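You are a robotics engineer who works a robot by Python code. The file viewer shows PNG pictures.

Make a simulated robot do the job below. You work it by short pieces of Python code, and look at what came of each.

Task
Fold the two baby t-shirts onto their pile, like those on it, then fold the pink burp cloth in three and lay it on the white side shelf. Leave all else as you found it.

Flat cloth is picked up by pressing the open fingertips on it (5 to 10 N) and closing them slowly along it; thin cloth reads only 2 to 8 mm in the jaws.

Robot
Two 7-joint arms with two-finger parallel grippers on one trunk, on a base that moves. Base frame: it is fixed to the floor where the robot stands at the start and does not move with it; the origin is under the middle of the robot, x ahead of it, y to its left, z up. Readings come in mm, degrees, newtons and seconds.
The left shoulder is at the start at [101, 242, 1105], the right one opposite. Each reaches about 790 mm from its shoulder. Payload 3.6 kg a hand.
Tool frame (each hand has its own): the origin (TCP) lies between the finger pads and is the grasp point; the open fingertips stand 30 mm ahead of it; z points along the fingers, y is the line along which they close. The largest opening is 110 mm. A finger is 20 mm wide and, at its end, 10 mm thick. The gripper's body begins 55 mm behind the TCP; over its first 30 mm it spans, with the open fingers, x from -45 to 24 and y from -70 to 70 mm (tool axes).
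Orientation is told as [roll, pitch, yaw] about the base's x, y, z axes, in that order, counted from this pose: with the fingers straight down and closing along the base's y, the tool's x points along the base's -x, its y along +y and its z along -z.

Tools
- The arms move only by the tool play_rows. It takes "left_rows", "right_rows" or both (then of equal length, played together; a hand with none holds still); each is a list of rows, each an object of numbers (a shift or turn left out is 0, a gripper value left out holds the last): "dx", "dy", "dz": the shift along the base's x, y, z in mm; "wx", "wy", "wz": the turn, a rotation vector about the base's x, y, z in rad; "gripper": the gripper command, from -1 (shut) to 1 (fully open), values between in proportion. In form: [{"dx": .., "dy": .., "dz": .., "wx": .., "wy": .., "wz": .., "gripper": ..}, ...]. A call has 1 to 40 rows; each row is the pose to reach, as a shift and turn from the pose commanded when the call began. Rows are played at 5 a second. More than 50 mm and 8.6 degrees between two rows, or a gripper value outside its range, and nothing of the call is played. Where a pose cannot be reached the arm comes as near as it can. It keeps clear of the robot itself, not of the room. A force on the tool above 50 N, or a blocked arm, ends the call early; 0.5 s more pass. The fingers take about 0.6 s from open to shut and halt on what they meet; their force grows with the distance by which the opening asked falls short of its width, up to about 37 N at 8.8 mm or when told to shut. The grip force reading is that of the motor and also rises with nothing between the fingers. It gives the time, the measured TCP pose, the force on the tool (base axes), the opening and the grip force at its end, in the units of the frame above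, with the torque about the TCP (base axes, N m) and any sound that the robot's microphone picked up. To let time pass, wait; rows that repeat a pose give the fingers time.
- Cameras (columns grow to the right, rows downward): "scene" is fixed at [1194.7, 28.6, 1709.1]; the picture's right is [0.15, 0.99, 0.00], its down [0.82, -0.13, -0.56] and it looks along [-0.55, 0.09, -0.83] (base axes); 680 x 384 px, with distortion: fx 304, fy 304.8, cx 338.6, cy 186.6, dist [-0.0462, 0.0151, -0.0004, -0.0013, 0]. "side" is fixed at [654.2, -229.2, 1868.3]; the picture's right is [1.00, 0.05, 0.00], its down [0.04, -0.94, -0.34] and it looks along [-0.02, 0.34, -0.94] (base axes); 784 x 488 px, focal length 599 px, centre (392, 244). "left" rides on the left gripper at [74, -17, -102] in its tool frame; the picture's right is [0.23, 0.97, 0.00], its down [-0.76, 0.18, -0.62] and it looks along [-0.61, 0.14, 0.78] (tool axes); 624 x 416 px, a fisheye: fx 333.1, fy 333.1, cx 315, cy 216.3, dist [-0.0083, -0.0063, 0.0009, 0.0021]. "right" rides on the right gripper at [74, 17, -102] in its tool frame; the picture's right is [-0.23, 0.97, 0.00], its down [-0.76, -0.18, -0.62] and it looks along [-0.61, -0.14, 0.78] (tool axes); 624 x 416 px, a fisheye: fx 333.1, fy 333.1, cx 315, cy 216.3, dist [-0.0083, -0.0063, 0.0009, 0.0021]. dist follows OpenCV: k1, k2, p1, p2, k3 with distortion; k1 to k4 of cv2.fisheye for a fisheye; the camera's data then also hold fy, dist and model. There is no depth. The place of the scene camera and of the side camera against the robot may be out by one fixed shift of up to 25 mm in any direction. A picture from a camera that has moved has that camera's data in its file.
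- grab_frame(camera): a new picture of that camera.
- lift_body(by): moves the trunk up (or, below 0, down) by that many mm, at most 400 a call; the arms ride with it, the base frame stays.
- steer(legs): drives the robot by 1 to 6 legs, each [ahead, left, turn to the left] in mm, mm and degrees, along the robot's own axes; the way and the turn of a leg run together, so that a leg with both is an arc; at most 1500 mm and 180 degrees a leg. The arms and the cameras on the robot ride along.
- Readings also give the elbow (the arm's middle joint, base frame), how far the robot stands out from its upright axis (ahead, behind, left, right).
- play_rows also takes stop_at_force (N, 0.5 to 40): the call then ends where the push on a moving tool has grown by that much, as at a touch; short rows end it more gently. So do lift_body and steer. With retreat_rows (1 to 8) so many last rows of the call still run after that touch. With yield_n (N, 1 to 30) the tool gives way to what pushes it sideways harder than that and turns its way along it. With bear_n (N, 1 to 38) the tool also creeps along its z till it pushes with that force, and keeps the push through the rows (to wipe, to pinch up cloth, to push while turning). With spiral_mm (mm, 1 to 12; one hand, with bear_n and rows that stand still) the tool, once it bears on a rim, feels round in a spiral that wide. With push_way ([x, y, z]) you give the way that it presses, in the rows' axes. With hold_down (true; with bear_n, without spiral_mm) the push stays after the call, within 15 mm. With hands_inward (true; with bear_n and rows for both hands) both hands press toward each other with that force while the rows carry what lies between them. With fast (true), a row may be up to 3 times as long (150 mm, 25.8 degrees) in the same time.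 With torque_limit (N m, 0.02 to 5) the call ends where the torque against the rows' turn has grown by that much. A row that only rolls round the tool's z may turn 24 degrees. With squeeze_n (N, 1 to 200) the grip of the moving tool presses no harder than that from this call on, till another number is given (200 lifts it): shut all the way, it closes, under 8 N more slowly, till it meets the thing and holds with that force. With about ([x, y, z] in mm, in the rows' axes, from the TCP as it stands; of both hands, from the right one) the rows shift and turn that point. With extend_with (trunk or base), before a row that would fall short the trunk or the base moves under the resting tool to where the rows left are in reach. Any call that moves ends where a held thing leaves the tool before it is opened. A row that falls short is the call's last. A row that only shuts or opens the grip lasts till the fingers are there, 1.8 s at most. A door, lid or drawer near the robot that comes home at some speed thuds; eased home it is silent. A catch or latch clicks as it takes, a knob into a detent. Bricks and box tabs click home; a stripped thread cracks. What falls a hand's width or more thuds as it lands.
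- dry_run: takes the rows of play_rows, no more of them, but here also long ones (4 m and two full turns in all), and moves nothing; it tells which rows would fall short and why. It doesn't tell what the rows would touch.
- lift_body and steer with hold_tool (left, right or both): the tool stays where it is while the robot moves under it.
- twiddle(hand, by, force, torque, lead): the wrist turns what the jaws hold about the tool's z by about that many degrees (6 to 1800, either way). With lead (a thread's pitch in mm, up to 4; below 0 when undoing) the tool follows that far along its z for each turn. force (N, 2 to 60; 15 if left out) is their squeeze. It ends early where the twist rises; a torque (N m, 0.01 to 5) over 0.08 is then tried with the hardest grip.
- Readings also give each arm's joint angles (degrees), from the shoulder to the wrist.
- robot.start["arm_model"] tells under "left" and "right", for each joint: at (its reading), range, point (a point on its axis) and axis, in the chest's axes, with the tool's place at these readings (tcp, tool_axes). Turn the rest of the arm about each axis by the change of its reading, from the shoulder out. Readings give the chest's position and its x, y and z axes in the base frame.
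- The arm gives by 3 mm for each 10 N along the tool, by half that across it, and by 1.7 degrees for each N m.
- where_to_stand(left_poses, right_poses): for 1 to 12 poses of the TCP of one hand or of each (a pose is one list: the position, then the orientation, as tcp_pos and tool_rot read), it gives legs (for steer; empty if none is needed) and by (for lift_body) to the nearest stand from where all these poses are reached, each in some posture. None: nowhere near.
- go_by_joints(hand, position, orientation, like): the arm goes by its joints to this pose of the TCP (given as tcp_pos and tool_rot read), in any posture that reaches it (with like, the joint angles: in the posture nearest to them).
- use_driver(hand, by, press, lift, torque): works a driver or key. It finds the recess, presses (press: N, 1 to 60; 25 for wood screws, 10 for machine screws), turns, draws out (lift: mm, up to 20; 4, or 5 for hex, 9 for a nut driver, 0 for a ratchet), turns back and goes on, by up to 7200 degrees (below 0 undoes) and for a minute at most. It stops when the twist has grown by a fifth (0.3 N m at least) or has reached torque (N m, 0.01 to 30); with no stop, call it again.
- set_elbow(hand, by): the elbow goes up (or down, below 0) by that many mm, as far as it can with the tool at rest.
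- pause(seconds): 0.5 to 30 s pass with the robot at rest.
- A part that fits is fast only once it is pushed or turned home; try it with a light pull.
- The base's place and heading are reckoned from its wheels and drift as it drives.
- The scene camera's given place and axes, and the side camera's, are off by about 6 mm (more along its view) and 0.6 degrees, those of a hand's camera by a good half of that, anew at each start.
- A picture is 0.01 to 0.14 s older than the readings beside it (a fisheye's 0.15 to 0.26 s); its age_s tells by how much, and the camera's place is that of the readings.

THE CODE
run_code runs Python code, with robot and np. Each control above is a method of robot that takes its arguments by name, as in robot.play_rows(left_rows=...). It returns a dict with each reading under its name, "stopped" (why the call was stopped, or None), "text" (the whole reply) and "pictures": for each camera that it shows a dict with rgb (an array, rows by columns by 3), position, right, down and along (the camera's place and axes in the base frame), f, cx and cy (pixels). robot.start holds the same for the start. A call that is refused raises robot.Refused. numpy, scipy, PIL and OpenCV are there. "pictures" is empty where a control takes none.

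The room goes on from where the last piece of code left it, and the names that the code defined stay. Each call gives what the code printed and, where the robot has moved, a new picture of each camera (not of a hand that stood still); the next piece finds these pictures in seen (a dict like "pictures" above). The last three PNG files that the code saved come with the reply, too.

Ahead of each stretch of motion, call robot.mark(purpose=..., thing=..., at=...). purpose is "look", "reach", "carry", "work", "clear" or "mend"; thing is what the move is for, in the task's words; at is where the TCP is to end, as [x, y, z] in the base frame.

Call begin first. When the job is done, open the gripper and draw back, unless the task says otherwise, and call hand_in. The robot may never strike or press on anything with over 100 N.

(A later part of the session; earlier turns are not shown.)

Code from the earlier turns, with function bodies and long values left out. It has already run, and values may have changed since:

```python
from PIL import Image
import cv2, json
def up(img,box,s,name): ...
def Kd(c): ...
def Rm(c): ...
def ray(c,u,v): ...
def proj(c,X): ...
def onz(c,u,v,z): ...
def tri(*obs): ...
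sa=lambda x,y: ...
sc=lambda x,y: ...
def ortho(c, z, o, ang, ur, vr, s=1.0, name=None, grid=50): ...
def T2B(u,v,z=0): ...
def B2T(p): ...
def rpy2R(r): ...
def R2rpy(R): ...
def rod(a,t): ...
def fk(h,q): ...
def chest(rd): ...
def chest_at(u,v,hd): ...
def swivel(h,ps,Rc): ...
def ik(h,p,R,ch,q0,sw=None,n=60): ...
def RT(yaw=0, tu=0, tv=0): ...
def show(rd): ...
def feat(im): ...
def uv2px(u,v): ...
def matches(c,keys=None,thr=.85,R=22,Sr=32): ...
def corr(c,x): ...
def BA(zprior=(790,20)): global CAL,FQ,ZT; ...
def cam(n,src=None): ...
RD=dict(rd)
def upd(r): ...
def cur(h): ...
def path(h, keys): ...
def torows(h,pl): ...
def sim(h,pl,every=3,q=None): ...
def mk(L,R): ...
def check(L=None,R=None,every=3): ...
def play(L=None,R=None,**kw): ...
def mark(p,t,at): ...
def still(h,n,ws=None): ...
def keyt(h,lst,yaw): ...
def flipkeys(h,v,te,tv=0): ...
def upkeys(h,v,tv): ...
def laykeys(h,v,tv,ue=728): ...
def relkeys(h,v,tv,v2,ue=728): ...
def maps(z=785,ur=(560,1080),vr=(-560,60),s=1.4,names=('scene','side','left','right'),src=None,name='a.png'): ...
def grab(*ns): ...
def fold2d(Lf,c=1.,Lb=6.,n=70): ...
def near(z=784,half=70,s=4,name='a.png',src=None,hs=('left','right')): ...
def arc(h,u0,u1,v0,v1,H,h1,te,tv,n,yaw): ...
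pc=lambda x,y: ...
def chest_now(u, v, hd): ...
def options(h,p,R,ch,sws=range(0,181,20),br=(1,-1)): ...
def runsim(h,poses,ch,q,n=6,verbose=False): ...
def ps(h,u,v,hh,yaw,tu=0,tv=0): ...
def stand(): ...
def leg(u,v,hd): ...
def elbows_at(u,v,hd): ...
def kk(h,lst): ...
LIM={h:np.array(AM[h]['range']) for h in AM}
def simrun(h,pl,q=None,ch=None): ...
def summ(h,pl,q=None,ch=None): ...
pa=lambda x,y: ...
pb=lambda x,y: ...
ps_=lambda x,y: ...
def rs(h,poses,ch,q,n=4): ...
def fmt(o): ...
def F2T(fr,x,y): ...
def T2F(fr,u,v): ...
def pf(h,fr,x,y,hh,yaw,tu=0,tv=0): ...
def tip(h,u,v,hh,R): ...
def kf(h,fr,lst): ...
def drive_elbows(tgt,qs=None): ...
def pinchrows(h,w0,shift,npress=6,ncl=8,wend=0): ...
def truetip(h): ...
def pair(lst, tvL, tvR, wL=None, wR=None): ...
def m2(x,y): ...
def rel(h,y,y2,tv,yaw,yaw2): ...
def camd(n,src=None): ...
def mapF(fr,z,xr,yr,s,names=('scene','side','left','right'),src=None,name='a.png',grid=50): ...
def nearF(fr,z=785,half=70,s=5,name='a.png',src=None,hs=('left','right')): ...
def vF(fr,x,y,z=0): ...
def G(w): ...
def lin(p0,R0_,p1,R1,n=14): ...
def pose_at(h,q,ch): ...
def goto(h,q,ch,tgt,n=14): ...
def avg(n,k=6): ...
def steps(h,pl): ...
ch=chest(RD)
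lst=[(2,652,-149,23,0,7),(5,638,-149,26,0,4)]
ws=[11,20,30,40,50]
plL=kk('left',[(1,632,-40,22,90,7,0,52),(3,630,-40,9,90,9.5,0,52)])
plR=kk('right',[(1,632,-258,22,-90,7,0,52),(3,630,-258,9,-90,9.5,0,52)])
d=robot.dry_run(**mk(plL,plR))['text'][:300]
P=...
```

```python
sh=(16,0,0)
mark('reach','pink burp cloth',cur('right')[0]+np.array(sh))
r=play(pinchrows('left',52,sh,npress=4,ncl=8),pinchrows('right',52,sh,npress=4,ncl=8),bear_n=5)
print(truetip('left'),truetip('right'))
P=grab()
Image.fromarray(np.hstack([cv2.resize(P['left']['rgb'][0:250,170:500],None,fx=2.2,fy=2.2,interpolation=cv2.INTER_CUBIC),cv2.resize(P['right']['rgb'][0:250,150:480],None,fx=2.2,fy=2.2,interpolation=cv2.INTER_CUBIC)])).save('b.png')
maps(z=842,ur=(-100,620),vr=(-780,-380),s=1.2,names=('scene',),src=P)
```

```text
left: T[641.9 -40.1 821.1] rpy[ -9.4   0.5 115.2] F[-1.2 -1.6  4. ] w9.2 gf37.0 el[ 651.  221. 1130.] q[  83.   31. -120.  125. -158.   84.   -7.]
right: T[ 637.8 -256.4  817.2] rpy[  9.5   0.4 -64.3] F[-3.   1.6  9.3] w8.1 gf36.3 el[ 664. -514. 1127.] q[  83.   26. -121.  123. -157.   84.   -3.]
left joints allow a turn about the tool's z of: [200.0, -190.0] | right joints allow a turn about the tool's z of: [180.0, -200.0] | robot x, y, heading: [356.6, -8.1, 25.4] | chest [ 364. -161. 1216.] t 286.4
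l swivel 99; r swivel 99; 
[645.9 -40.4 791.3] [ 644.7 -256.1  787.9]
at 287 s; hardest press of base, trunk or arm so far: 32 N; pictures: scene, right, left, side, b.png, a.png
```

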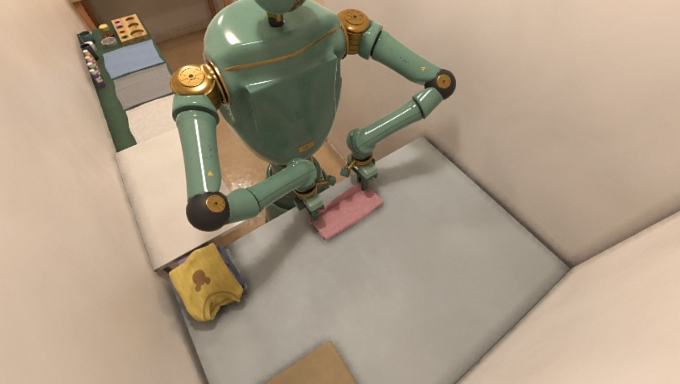

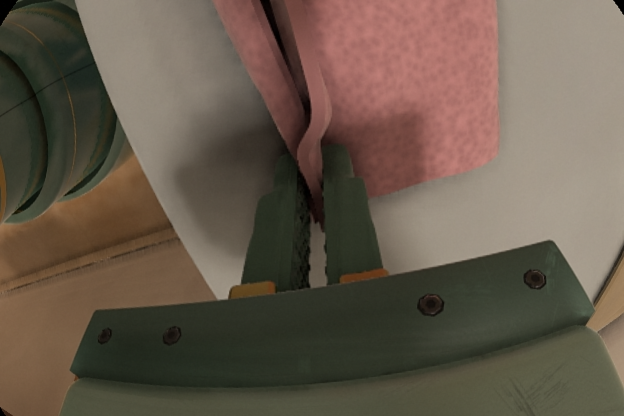

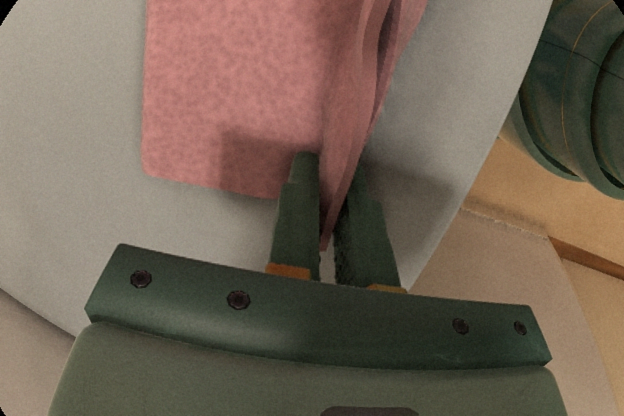

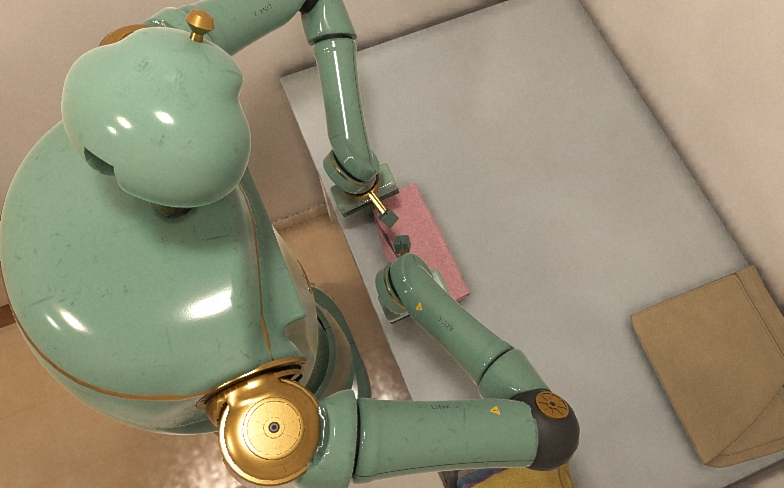

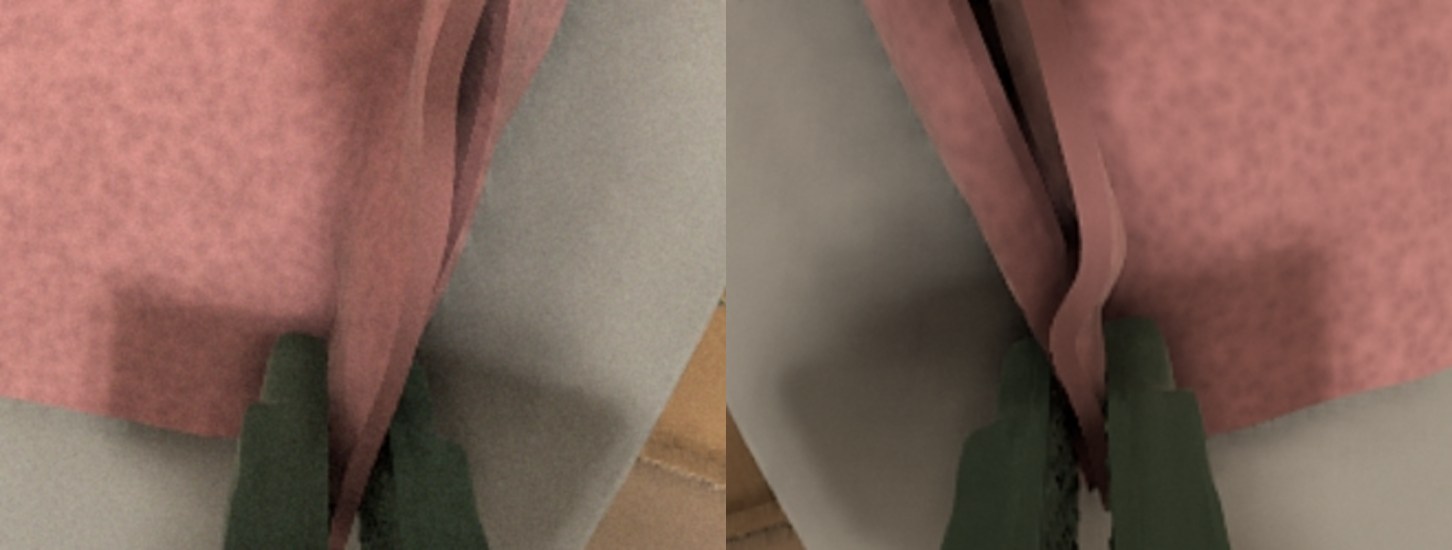

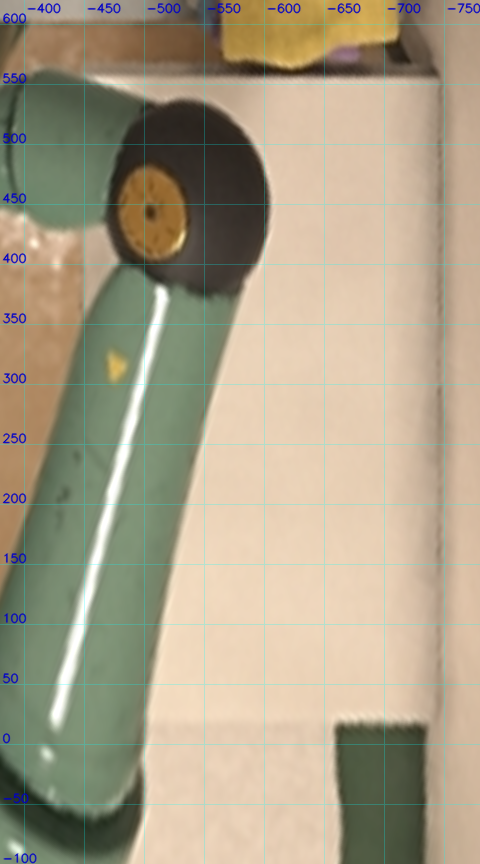

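```python
tl,tr=truetip('left'),truetip('right'); SEP=float(np.linalg.norm((tl-tr)[:2])); m=(tl+tr)/2; print(SEP,m.round())
lst=[(3,656,-148,36,0,9.5),(7,724,-151,118,0,14),(12,812,-158,222,0,21)]
plL,plR=pair(lst,[0]*3,[0]*3)
qL=summ('left',plL); qR=summ('right',plR); print(steps('left',plL))
for S in [(310,-132,-90),(312,-120,-90),(312,-110,-90)]:
    print(S,drive_elbows(S,{'left':qL,'right':qR}),np.round(leg(*S)))
S=(312,-122,-90); ch=chest_now(*S)
for h,q,sg in (('left',qL,1),('right',qR,-1)):
    out=[]
    for x,hh,tu in [(520,180,24),(480,125,20),(425,76,12),(405,85,8),(400,200,0)]:
        o=rs(h,[pf(h,S,x,sg*108,hh,90*sg,tu)],ch,q,6); q=o[0]; out.append(fmt(o)+' u %.0f'%o[2][-1][0])
    print(h,' | '.join(out))
up(P['scene']['rgb'],(60,0,330,300),3.5,'b.png')
```

```text
215.7117268051432 [ 645. -148.  790.]
left err 0 elbow v 222.0 231.0 zmin 1135.0 margins [ 60.  54.  27.  16.   7.  74. 140.] end [ 110.   32. -105.  114. -131.   90.  -32.] sw 104
right err 0 elbow v -539.0 -514.0 zmin 1131.0 margins [ 60.  49.  26.  19.   8.  76. 143.] end [ 110.   31. -107.  114. -131.   88.  -29.] sw 105
30.0
(310, -132, -90) (196, -659) [-29.  15. -90.]
(312, -120, -90) (197, -653) [-37.  26. -90.]
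(312, -110, -90) (197, -649) [-45.  34. -90.]
left err 0 el -468..-461 mg 26(J5) u 686 | err 0 el -469..-469 mg 22(J5) u 687 | err 0 el -469..-468 mg 22(J5) u 687 | err 0 el -468..-467 mg 24(J5) u 690 | err 0 el -467..-461 mg 25(J4) u 698
right err 0 el -469..-464 mg 26(J5) u -61 | err 0 el -471..-470 mg 22(J5) u -61 | err 0 el -471..-469 mg 22(J5) u -61 | err 0 el -469..-468 mg 24(J5) u -64 | err 0 el -468..-462 mg 25(J4) u -74
at 287 s; hardest press of base, trunk or arm so far: 32 N; pictures: b.png
```

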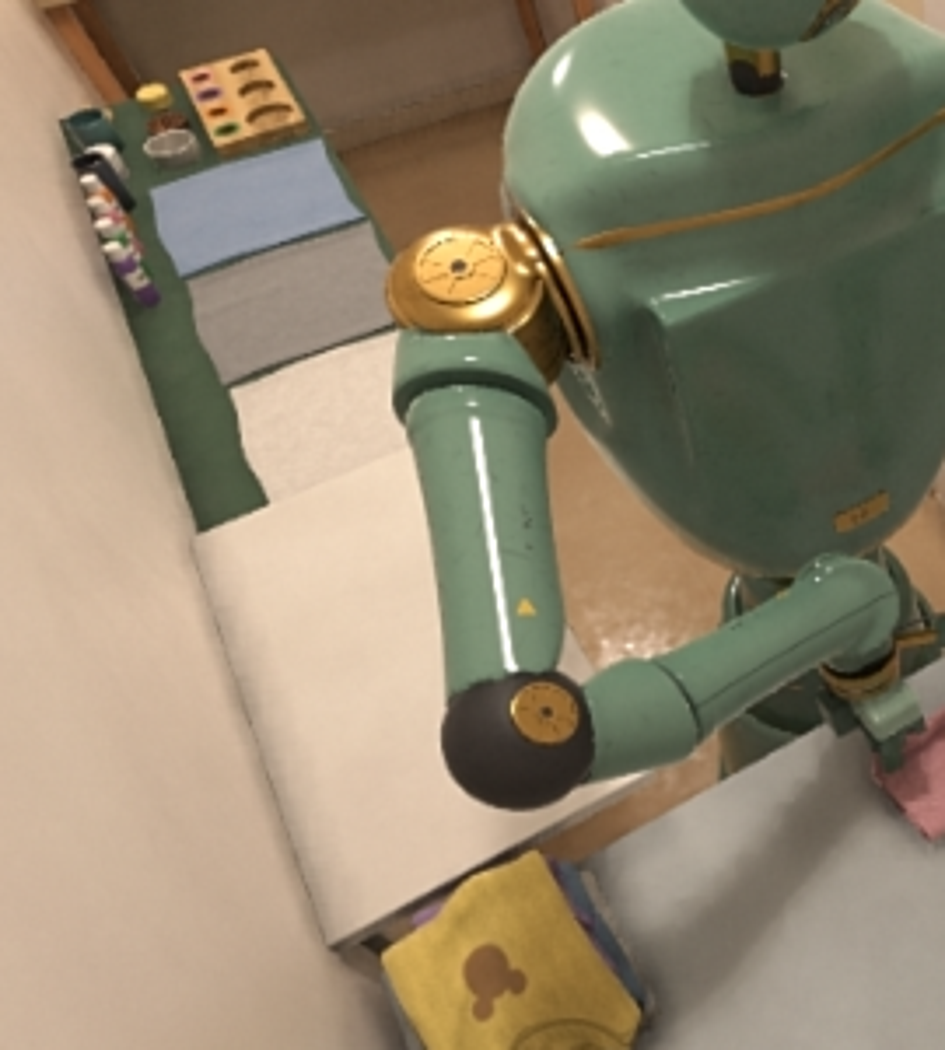

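```python
d=robot.dry_run(**mk(plL,plR))['text'][:300]; print(d)
if 'every row' in d:
    mark('carry','pink burp cloth',plR[-1][0])
    r=play(plL,plR)
    P=grab()
    up(P['scene']['rgb'],(280,130,450,290),6,'a.png')
    Image.fromarray(np.hstack([cv2.resize(P['left']['rgb'][0:250,170:500],None,fx=2.2,fy=2.2,interpolation=cv2.INTER_CUBIC),cv2.resize(P['right']['rgb'][0:250,150:480],None,fx=2.2,fy=2.2,interpolation=cv2.INTER_CUBIC)])).save('b.png')
    print(drive_elbows((312,-112,-90)))
```

```text
every row is in reach
left: T[ 803.8  -50.6 1033.7] rpy[-20.5  -0.2 115.6] F[ 0.4 -1.7  0.1] w9.0 gf36.8 el[ 659.  222. 1267.] q[ 110.   32. -105.  114. -131.   91.  -32.]
right: T[ 801.1 -267.2 1024.5] rpy[ 20.6  -0.1 -64.8] F[-0.6  1.7 -0.2] w7.8 gf35.6 el[ 661. -540. 1266.] q[ 110.   31. -106.  114. -132.   89.  -30.]
left joints allow a turn about the tool's z of: [150.0, -230.0] | right joints allow a turn about the tool's z of: [230.0, -160.0] | robot x, y, heading: [356.7, -8.1, 25.4] | chest [ 365. -161. 1216.] t 289.6
l swivel 103; r swivel 104; 
(196, -651)
at 291 s; hardest press of base, trunk or arm so far: 32 N; pictures: scene, right, left, side, a.png, b.png
```

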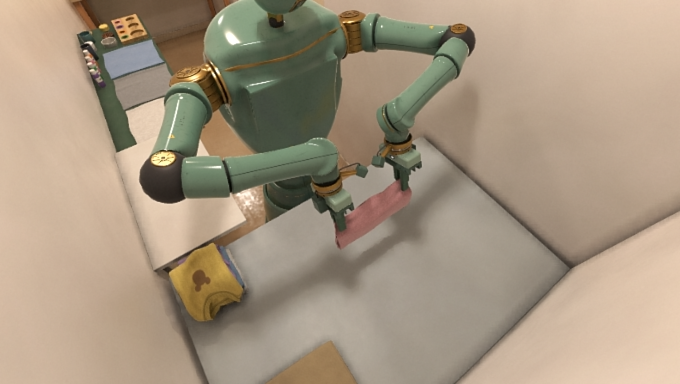

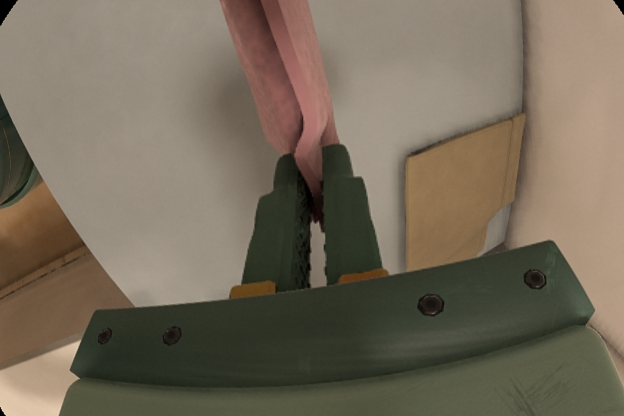

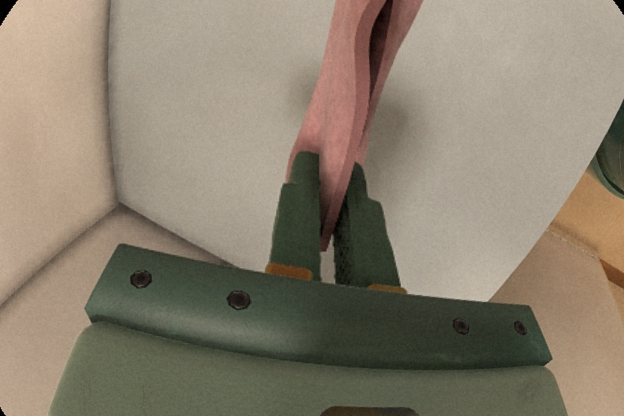

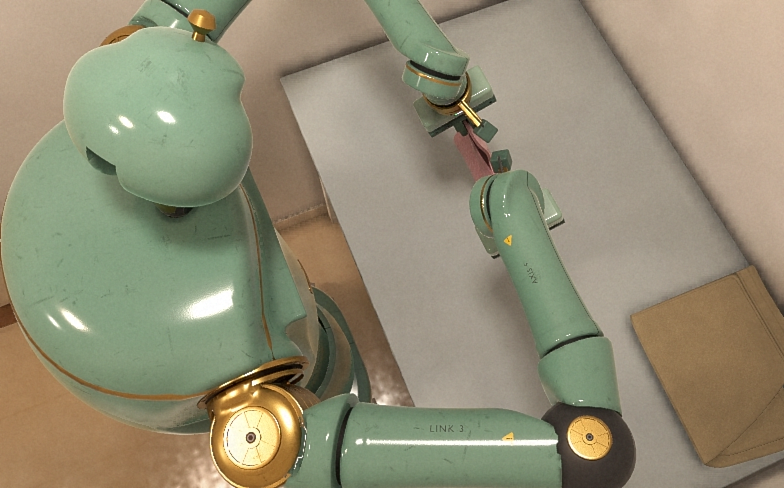

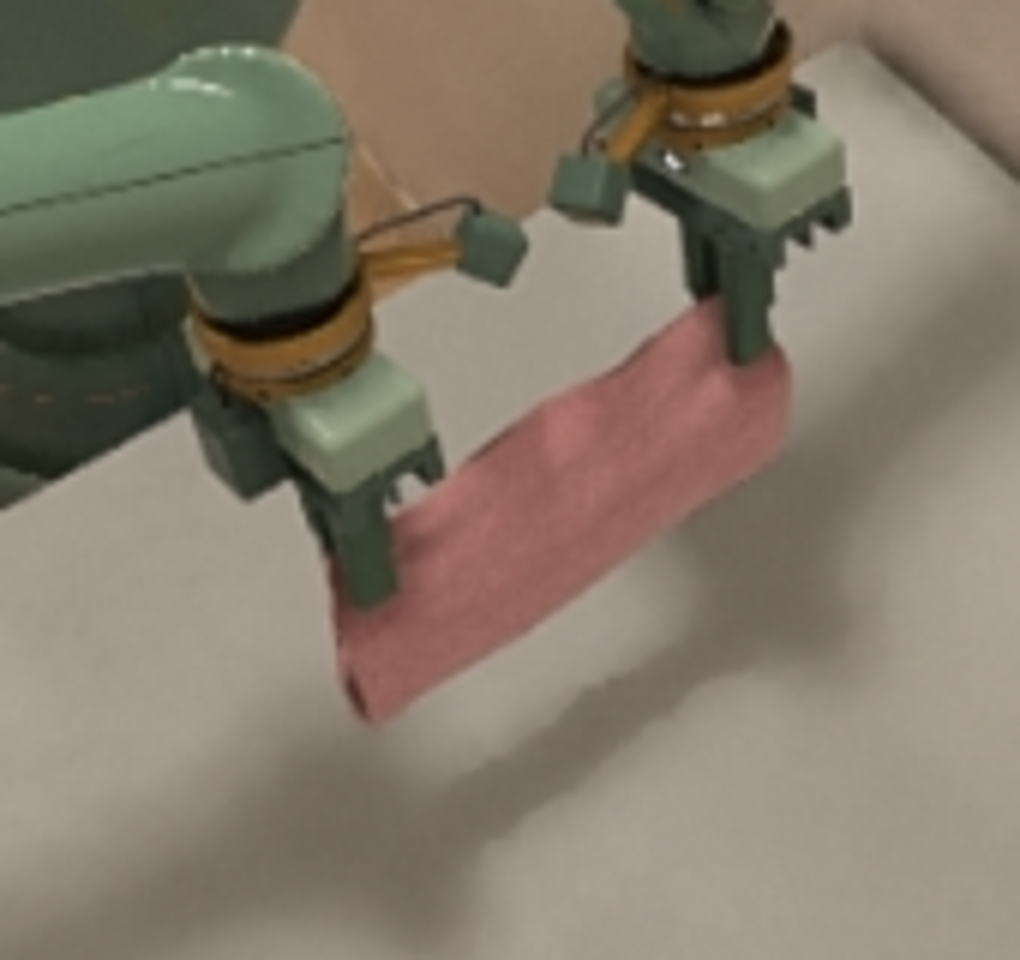

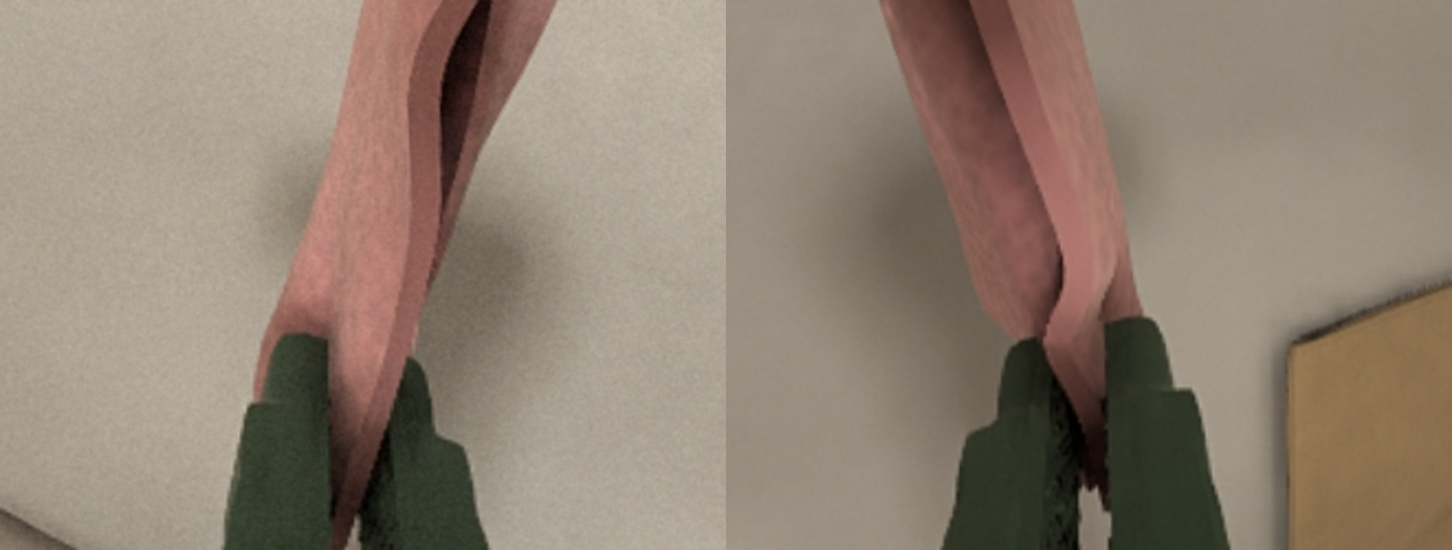

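```python
S=(312,-112,-90)
x,y=T2F(stand(),*cur('right')[0][:2])
mark('carry','pink burp cloth',(*F2T(S,x,y),cur('right')[0][2]))
r=upd(robot.steer(legs=[leg(*S)])); show(r); print(r['stopped'],stand())
P=grab()
maps(z=842,ur=(0,640),vr=(-790,-380),s=1.05,names=('scene','left','right'),src=P)
up(P['scene']['rgb'],(80,60,330,330),3.6,'b.png')
print(truetip('left'),truetip('right'))
```

```text
left: T[ 412.4 -599.7 1034.2] rpy[-21.   -0.2  24.4] F[-1.3  0.1  0.1] w8.5 gf37.6 el[ 689. -462. 1267.] q[ 110.   32. -105.  114. -132.   91.  -31.]
right: T[ 196.2 -592.  1024.6] rpy[  21.    -0.4 -156.1] F[1.3 0.3 0. ] w7.4 gf33.7 el[ -71. -444. 1267.] q[ 110.   31. -106.  114. -132.   89.  -30.]
robot x, y, heading: [332.2, 31.4, -66.0] | chest [ 314. -159. 1215.] t 295.7
None (np.float64(313.55654747804726), np.float64(-114.12752312061738), -91.4)
[ 412.4 -609.5 1005.8] [ 195.7 -604.6  997.3]
at 296 s; hardest press of base, trunk or arm so far: 32 N; pictures: scene, right, left, side, a.png, b.png
```

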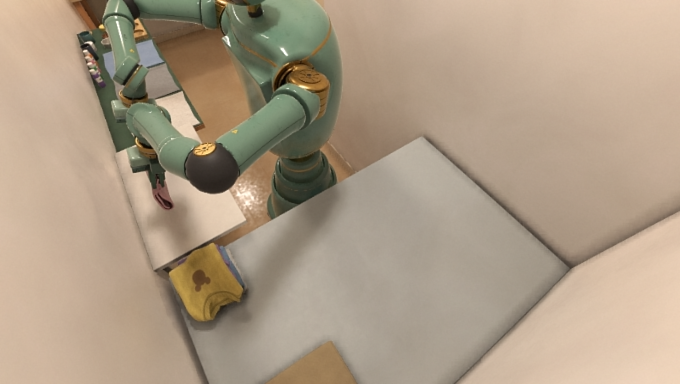

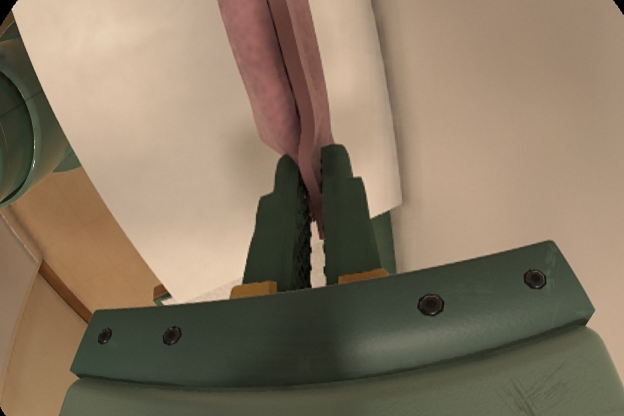

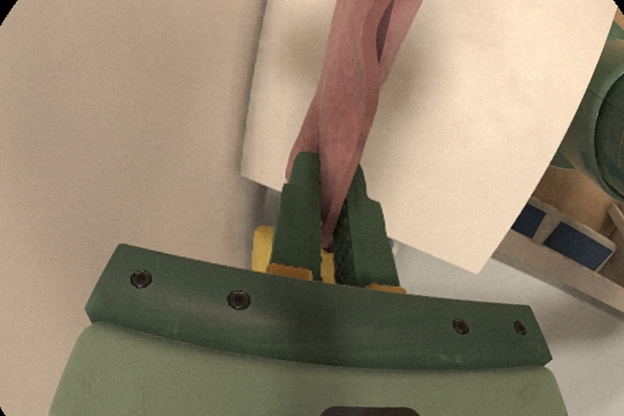

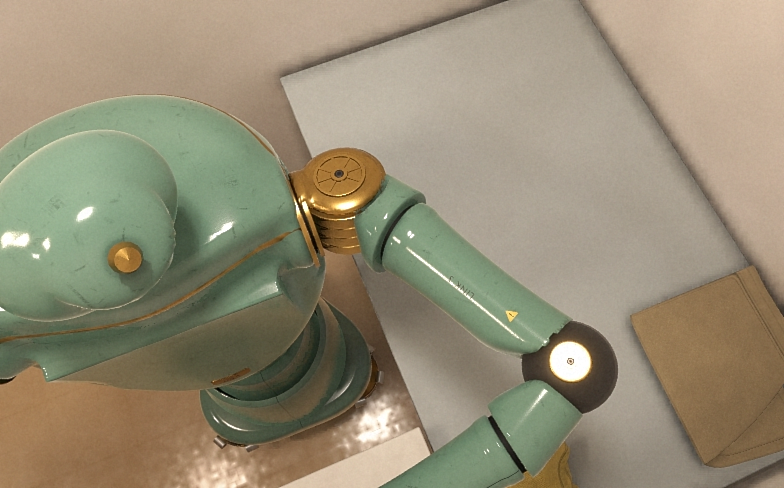

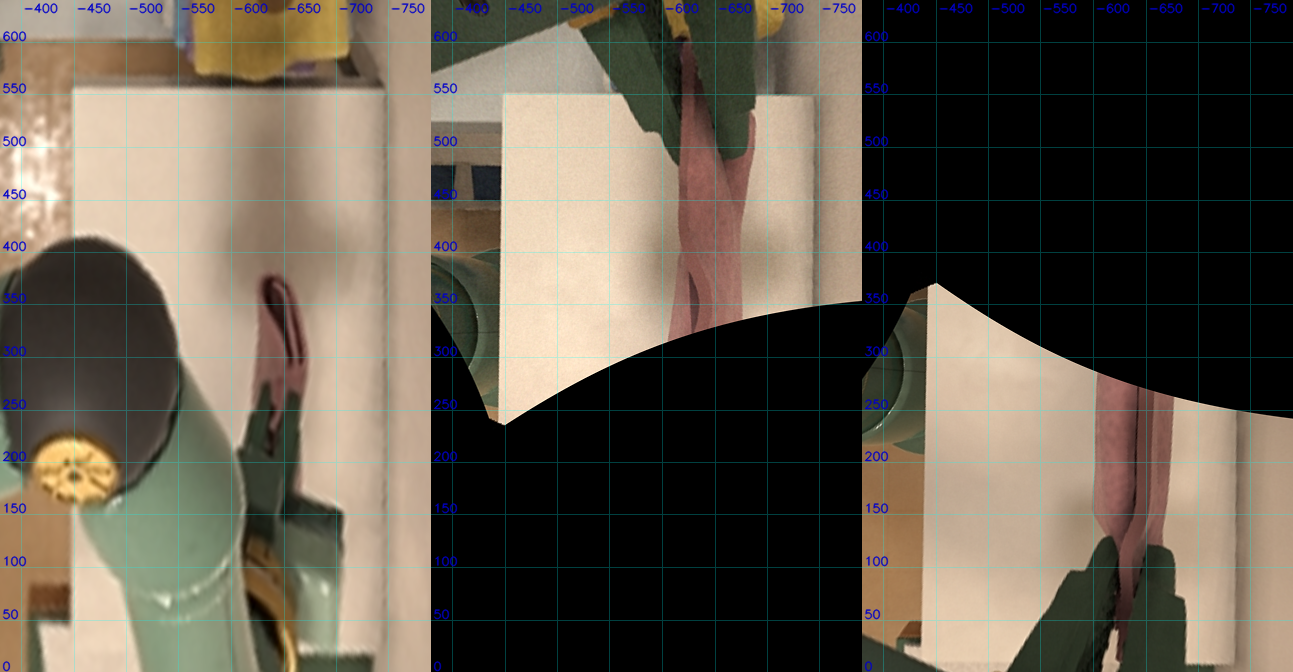

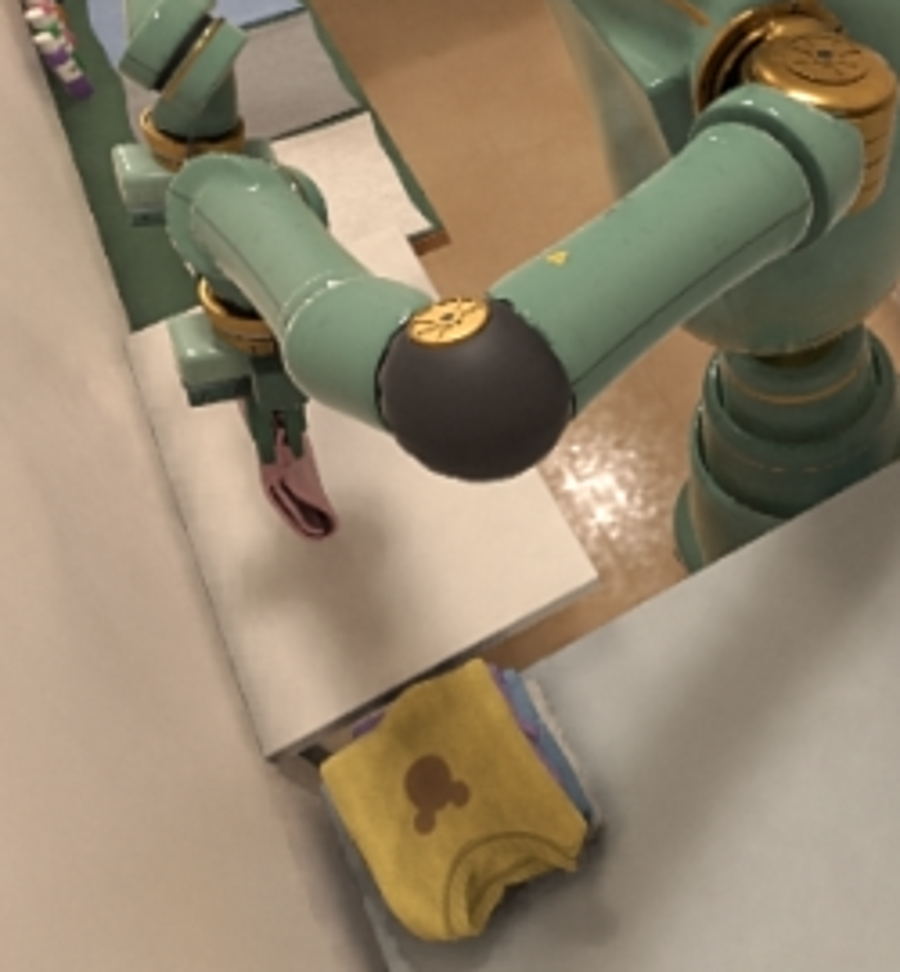

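```python
FS=stand()
def pairF(lst):
    return pair([(t,*F2T(FS,x,0),hh,FS[2],tu) for t,x,hh,tu in lst],[0]*len(lst),[0]*len(lst))
SEP=215.5
plL,plR=pairF([(3,524,176,25),(6,506,148,23),(9,468,120,18),(12,443,92,13),(14,434,76,11)])
summ('left',plL); summ('right',plR); print(steps('left',plL))
d=robot.dry_run(**mk(plL,plR))['text'][:300]; print(d)
if 'every row' in d:
    mark('carry','pink burp cloth',plR[-1][0])
    r=play(plL,plR)
    P=grab()
    maps(z=852,ur=(100,520),vr=(-760,-420),s=1.4,names=('scene','left','right'),src=P)
    Image.fromarray(np.hstack([cv2.resize(P['left']['rgb'][0:250,100:500],None,fx=1.9,fy=1.9,interpolation=cv2.INTER_CUBIC),cv2.resize(P['right']['rgb'][0:250,150:550],None,fx=1.9,fy=1.9,interpolation=cv2.INTER_CUBIC)])).save('b.png')
    up(P['scene']['rgb'],(110,130,250,270),6,'c.png')
```

```text
left err 0 elbow v -472.0 -467.0 zmin 1181.0 margins [ 63.  53.  36.  30.  23.  76. 141.] end [  93.   30. -111.  113. -139.   83.  -24.] sw 101
right err 0 elbow v -452.0 -448.0 zmin 1181.0 margins [ 63.  53.  34.  30.  22.  78. 143.] end [  93.   30. -113.  113. -139.   81.  -22.] sw 102
23.0
every row is in reach
left: T[ 411.2 -545.6  891.4] rpy[-11.1  -0.1  24. ] F[-0.6 -0.1  0. ] w8.5 gf36.8 el[ 679. -470. 1181.] q[  93.   30. -111.  113. -139.   83.  -23.]
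right: T[ 195.9 -537.5  884. ] rpy[  11.     0.1 -155.9] F[0.2 0.4 1. ] w7.1 gf33.0 el[ -67. -451. 1181.] q[  93.   30. -113.  113. -139.   81.  -22.]
left joints allow a turn about the tool's z of: [170.0, -220.0] | right joints allow a turn about the tool's z of: [220.0, -170.0] | robot x, y, heading: [332.2, 31.4, -66.0] | chest [ 314. -159. 1215.] t 299.7
l swivel 101; r swivel 102;
at 302 s; hardest press of base, trunk or arm so far: 32 N; pictures: scene, right, left, side, a.png, b.png, c.png
```

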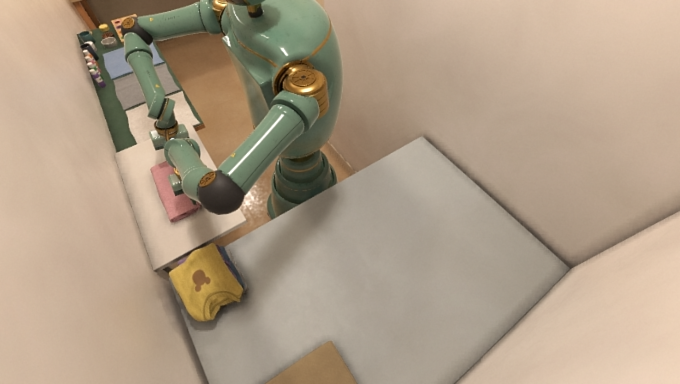

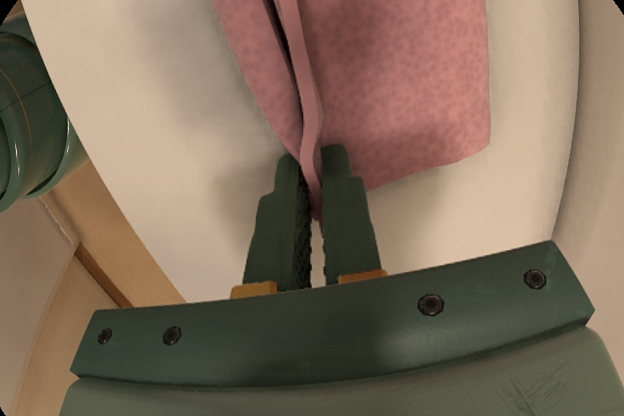

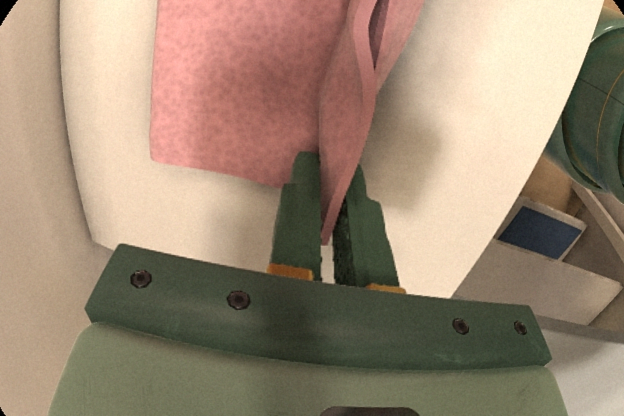

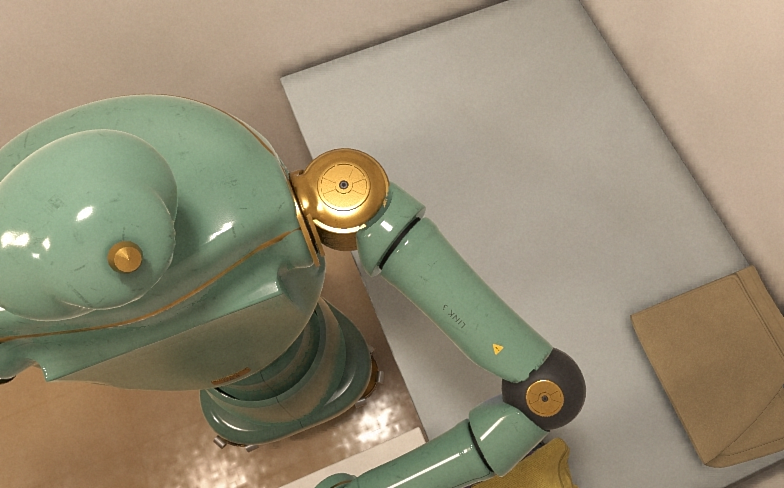

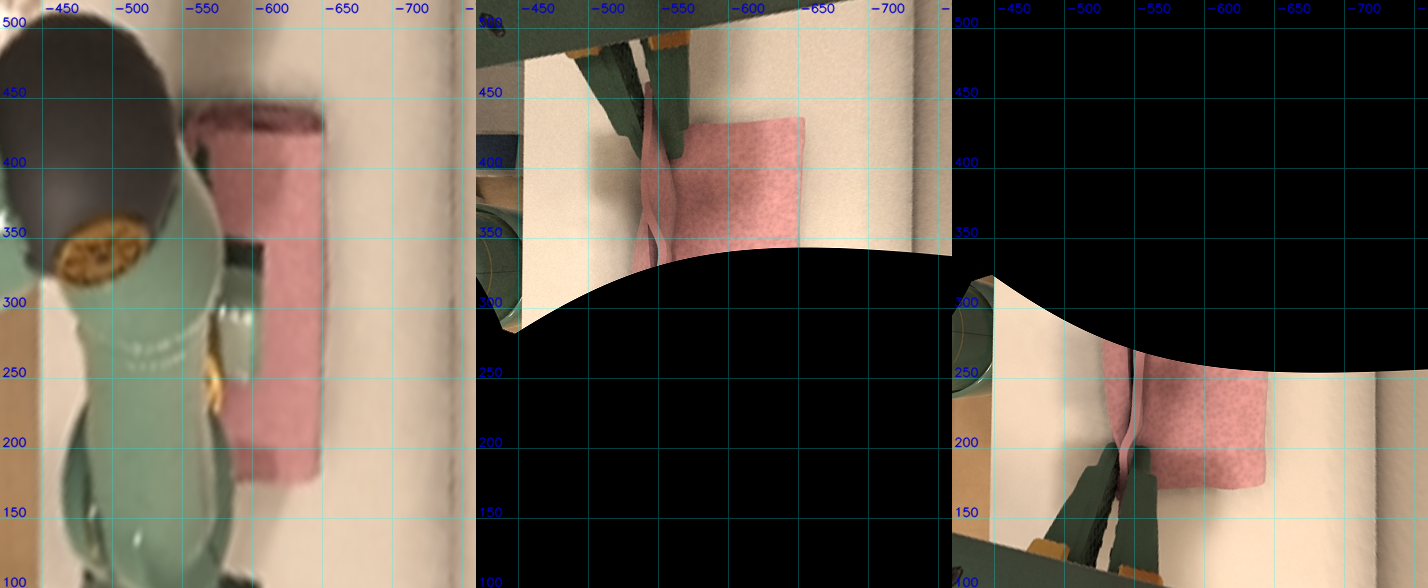

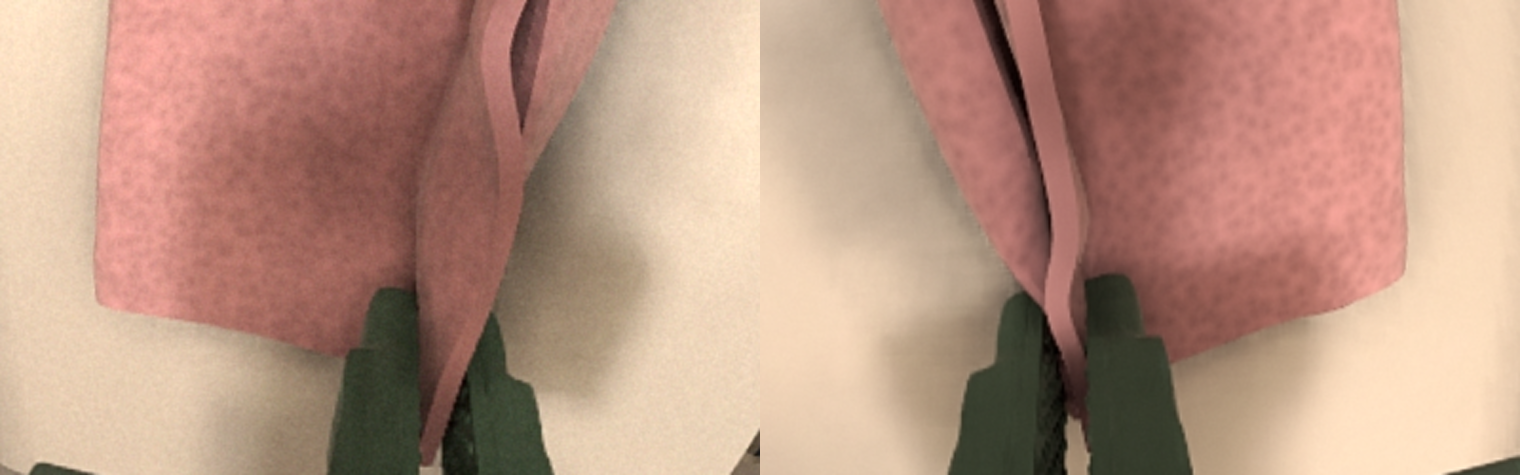

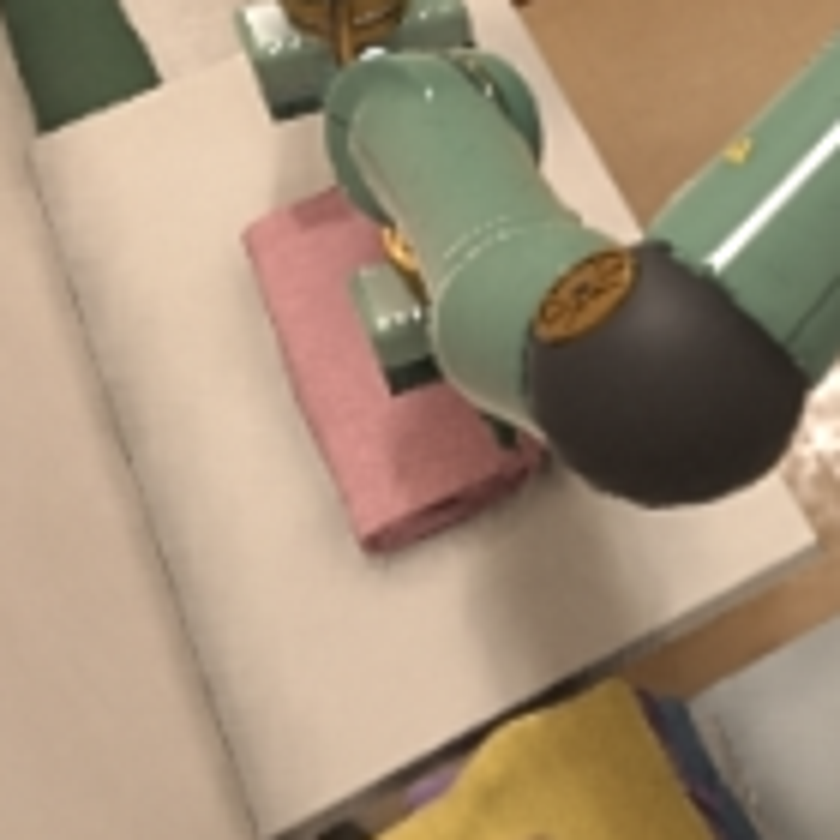

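```python
plL,plR=pairF([(2,426,78,10),(5,408,84,7)])
ws=[15,25,36,47,58]
plL=[(p,R,w) for (p,R,_),w in zip(plL,ws)]; plR=[(p,R,w) for (p,R,_),w in zip(plR,ws)]
summ('left',plL); summ('right',plR)
mark('clear','pink burp cloth',plR[-1][0])
r=play(plL,plR)
P=grab()
maps(z=857,ur=(100,520),vr=(-760,-420),s=1.4,names=('scene','left','right'),src=P)
Image.fromarray(np.hstack([cv2.resize(P['left']['rgb'][0:250,70:470],None,fx=1.9,fy=1.9,interpolation=cv2.INTER_CUBIC),cv2.resize(P['right']['rgb'][0:250,180:580],None,fx=1.9,fy=1.9,interpolation=cv2.INTER_CUBIC)])).save('b.png')
up(P['scene']['rgb'],(110,130,250,270),6,'c.png')
```

```text
left err 0 elbow v -470.0 -469.0 zmin 1181.0 margins [ 77.  53.  36.  28.  26.  79. 148.] end [  93.   31. -110.  116. -135.   85.  -24.] sw 100
right err 0 elbow v -450.0 -449.0 zmin 1181.0 margins [ 77.  53.  34.  28.  25.  81. 149.] end [  93.   30. -112.  116. -135.   83.  -23.] sw 102
left: T[ 411.1 -521.9  899.2] rpy[-6.9  0.3 24.1] F[ 0.  -0.2 -0.1] w58.4 gf0.1 el[ 684. -468. 1184.] q[  93.   31. -110.  116. -135.   85.  -24.]
right: T[ 195.1 -513.7  891.9] rpy[   7.3   -0.3 -155.9] F[-0.5  0.  -0.1] w58.2 gf0.1 el[ -70. -449. 1185.] q[  94.   30. -112.  116. -136.   84.  -23.]
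left joints allow a turn about the tool's z of: [170.0, -220.0] | right joints allow a turn about the tool's z of: [220.0, -170.0] | robot x, y, heading: [332.2, 31.4, -66.0] | chest [ 314. -159. 1215.] t 304.6
l swivel 100; r swivel 102;
at 305 s; hardest press of base, trunk or arm so far: 32 N; pictures: scene, right, left, side, a.png, b.png, c.png
```

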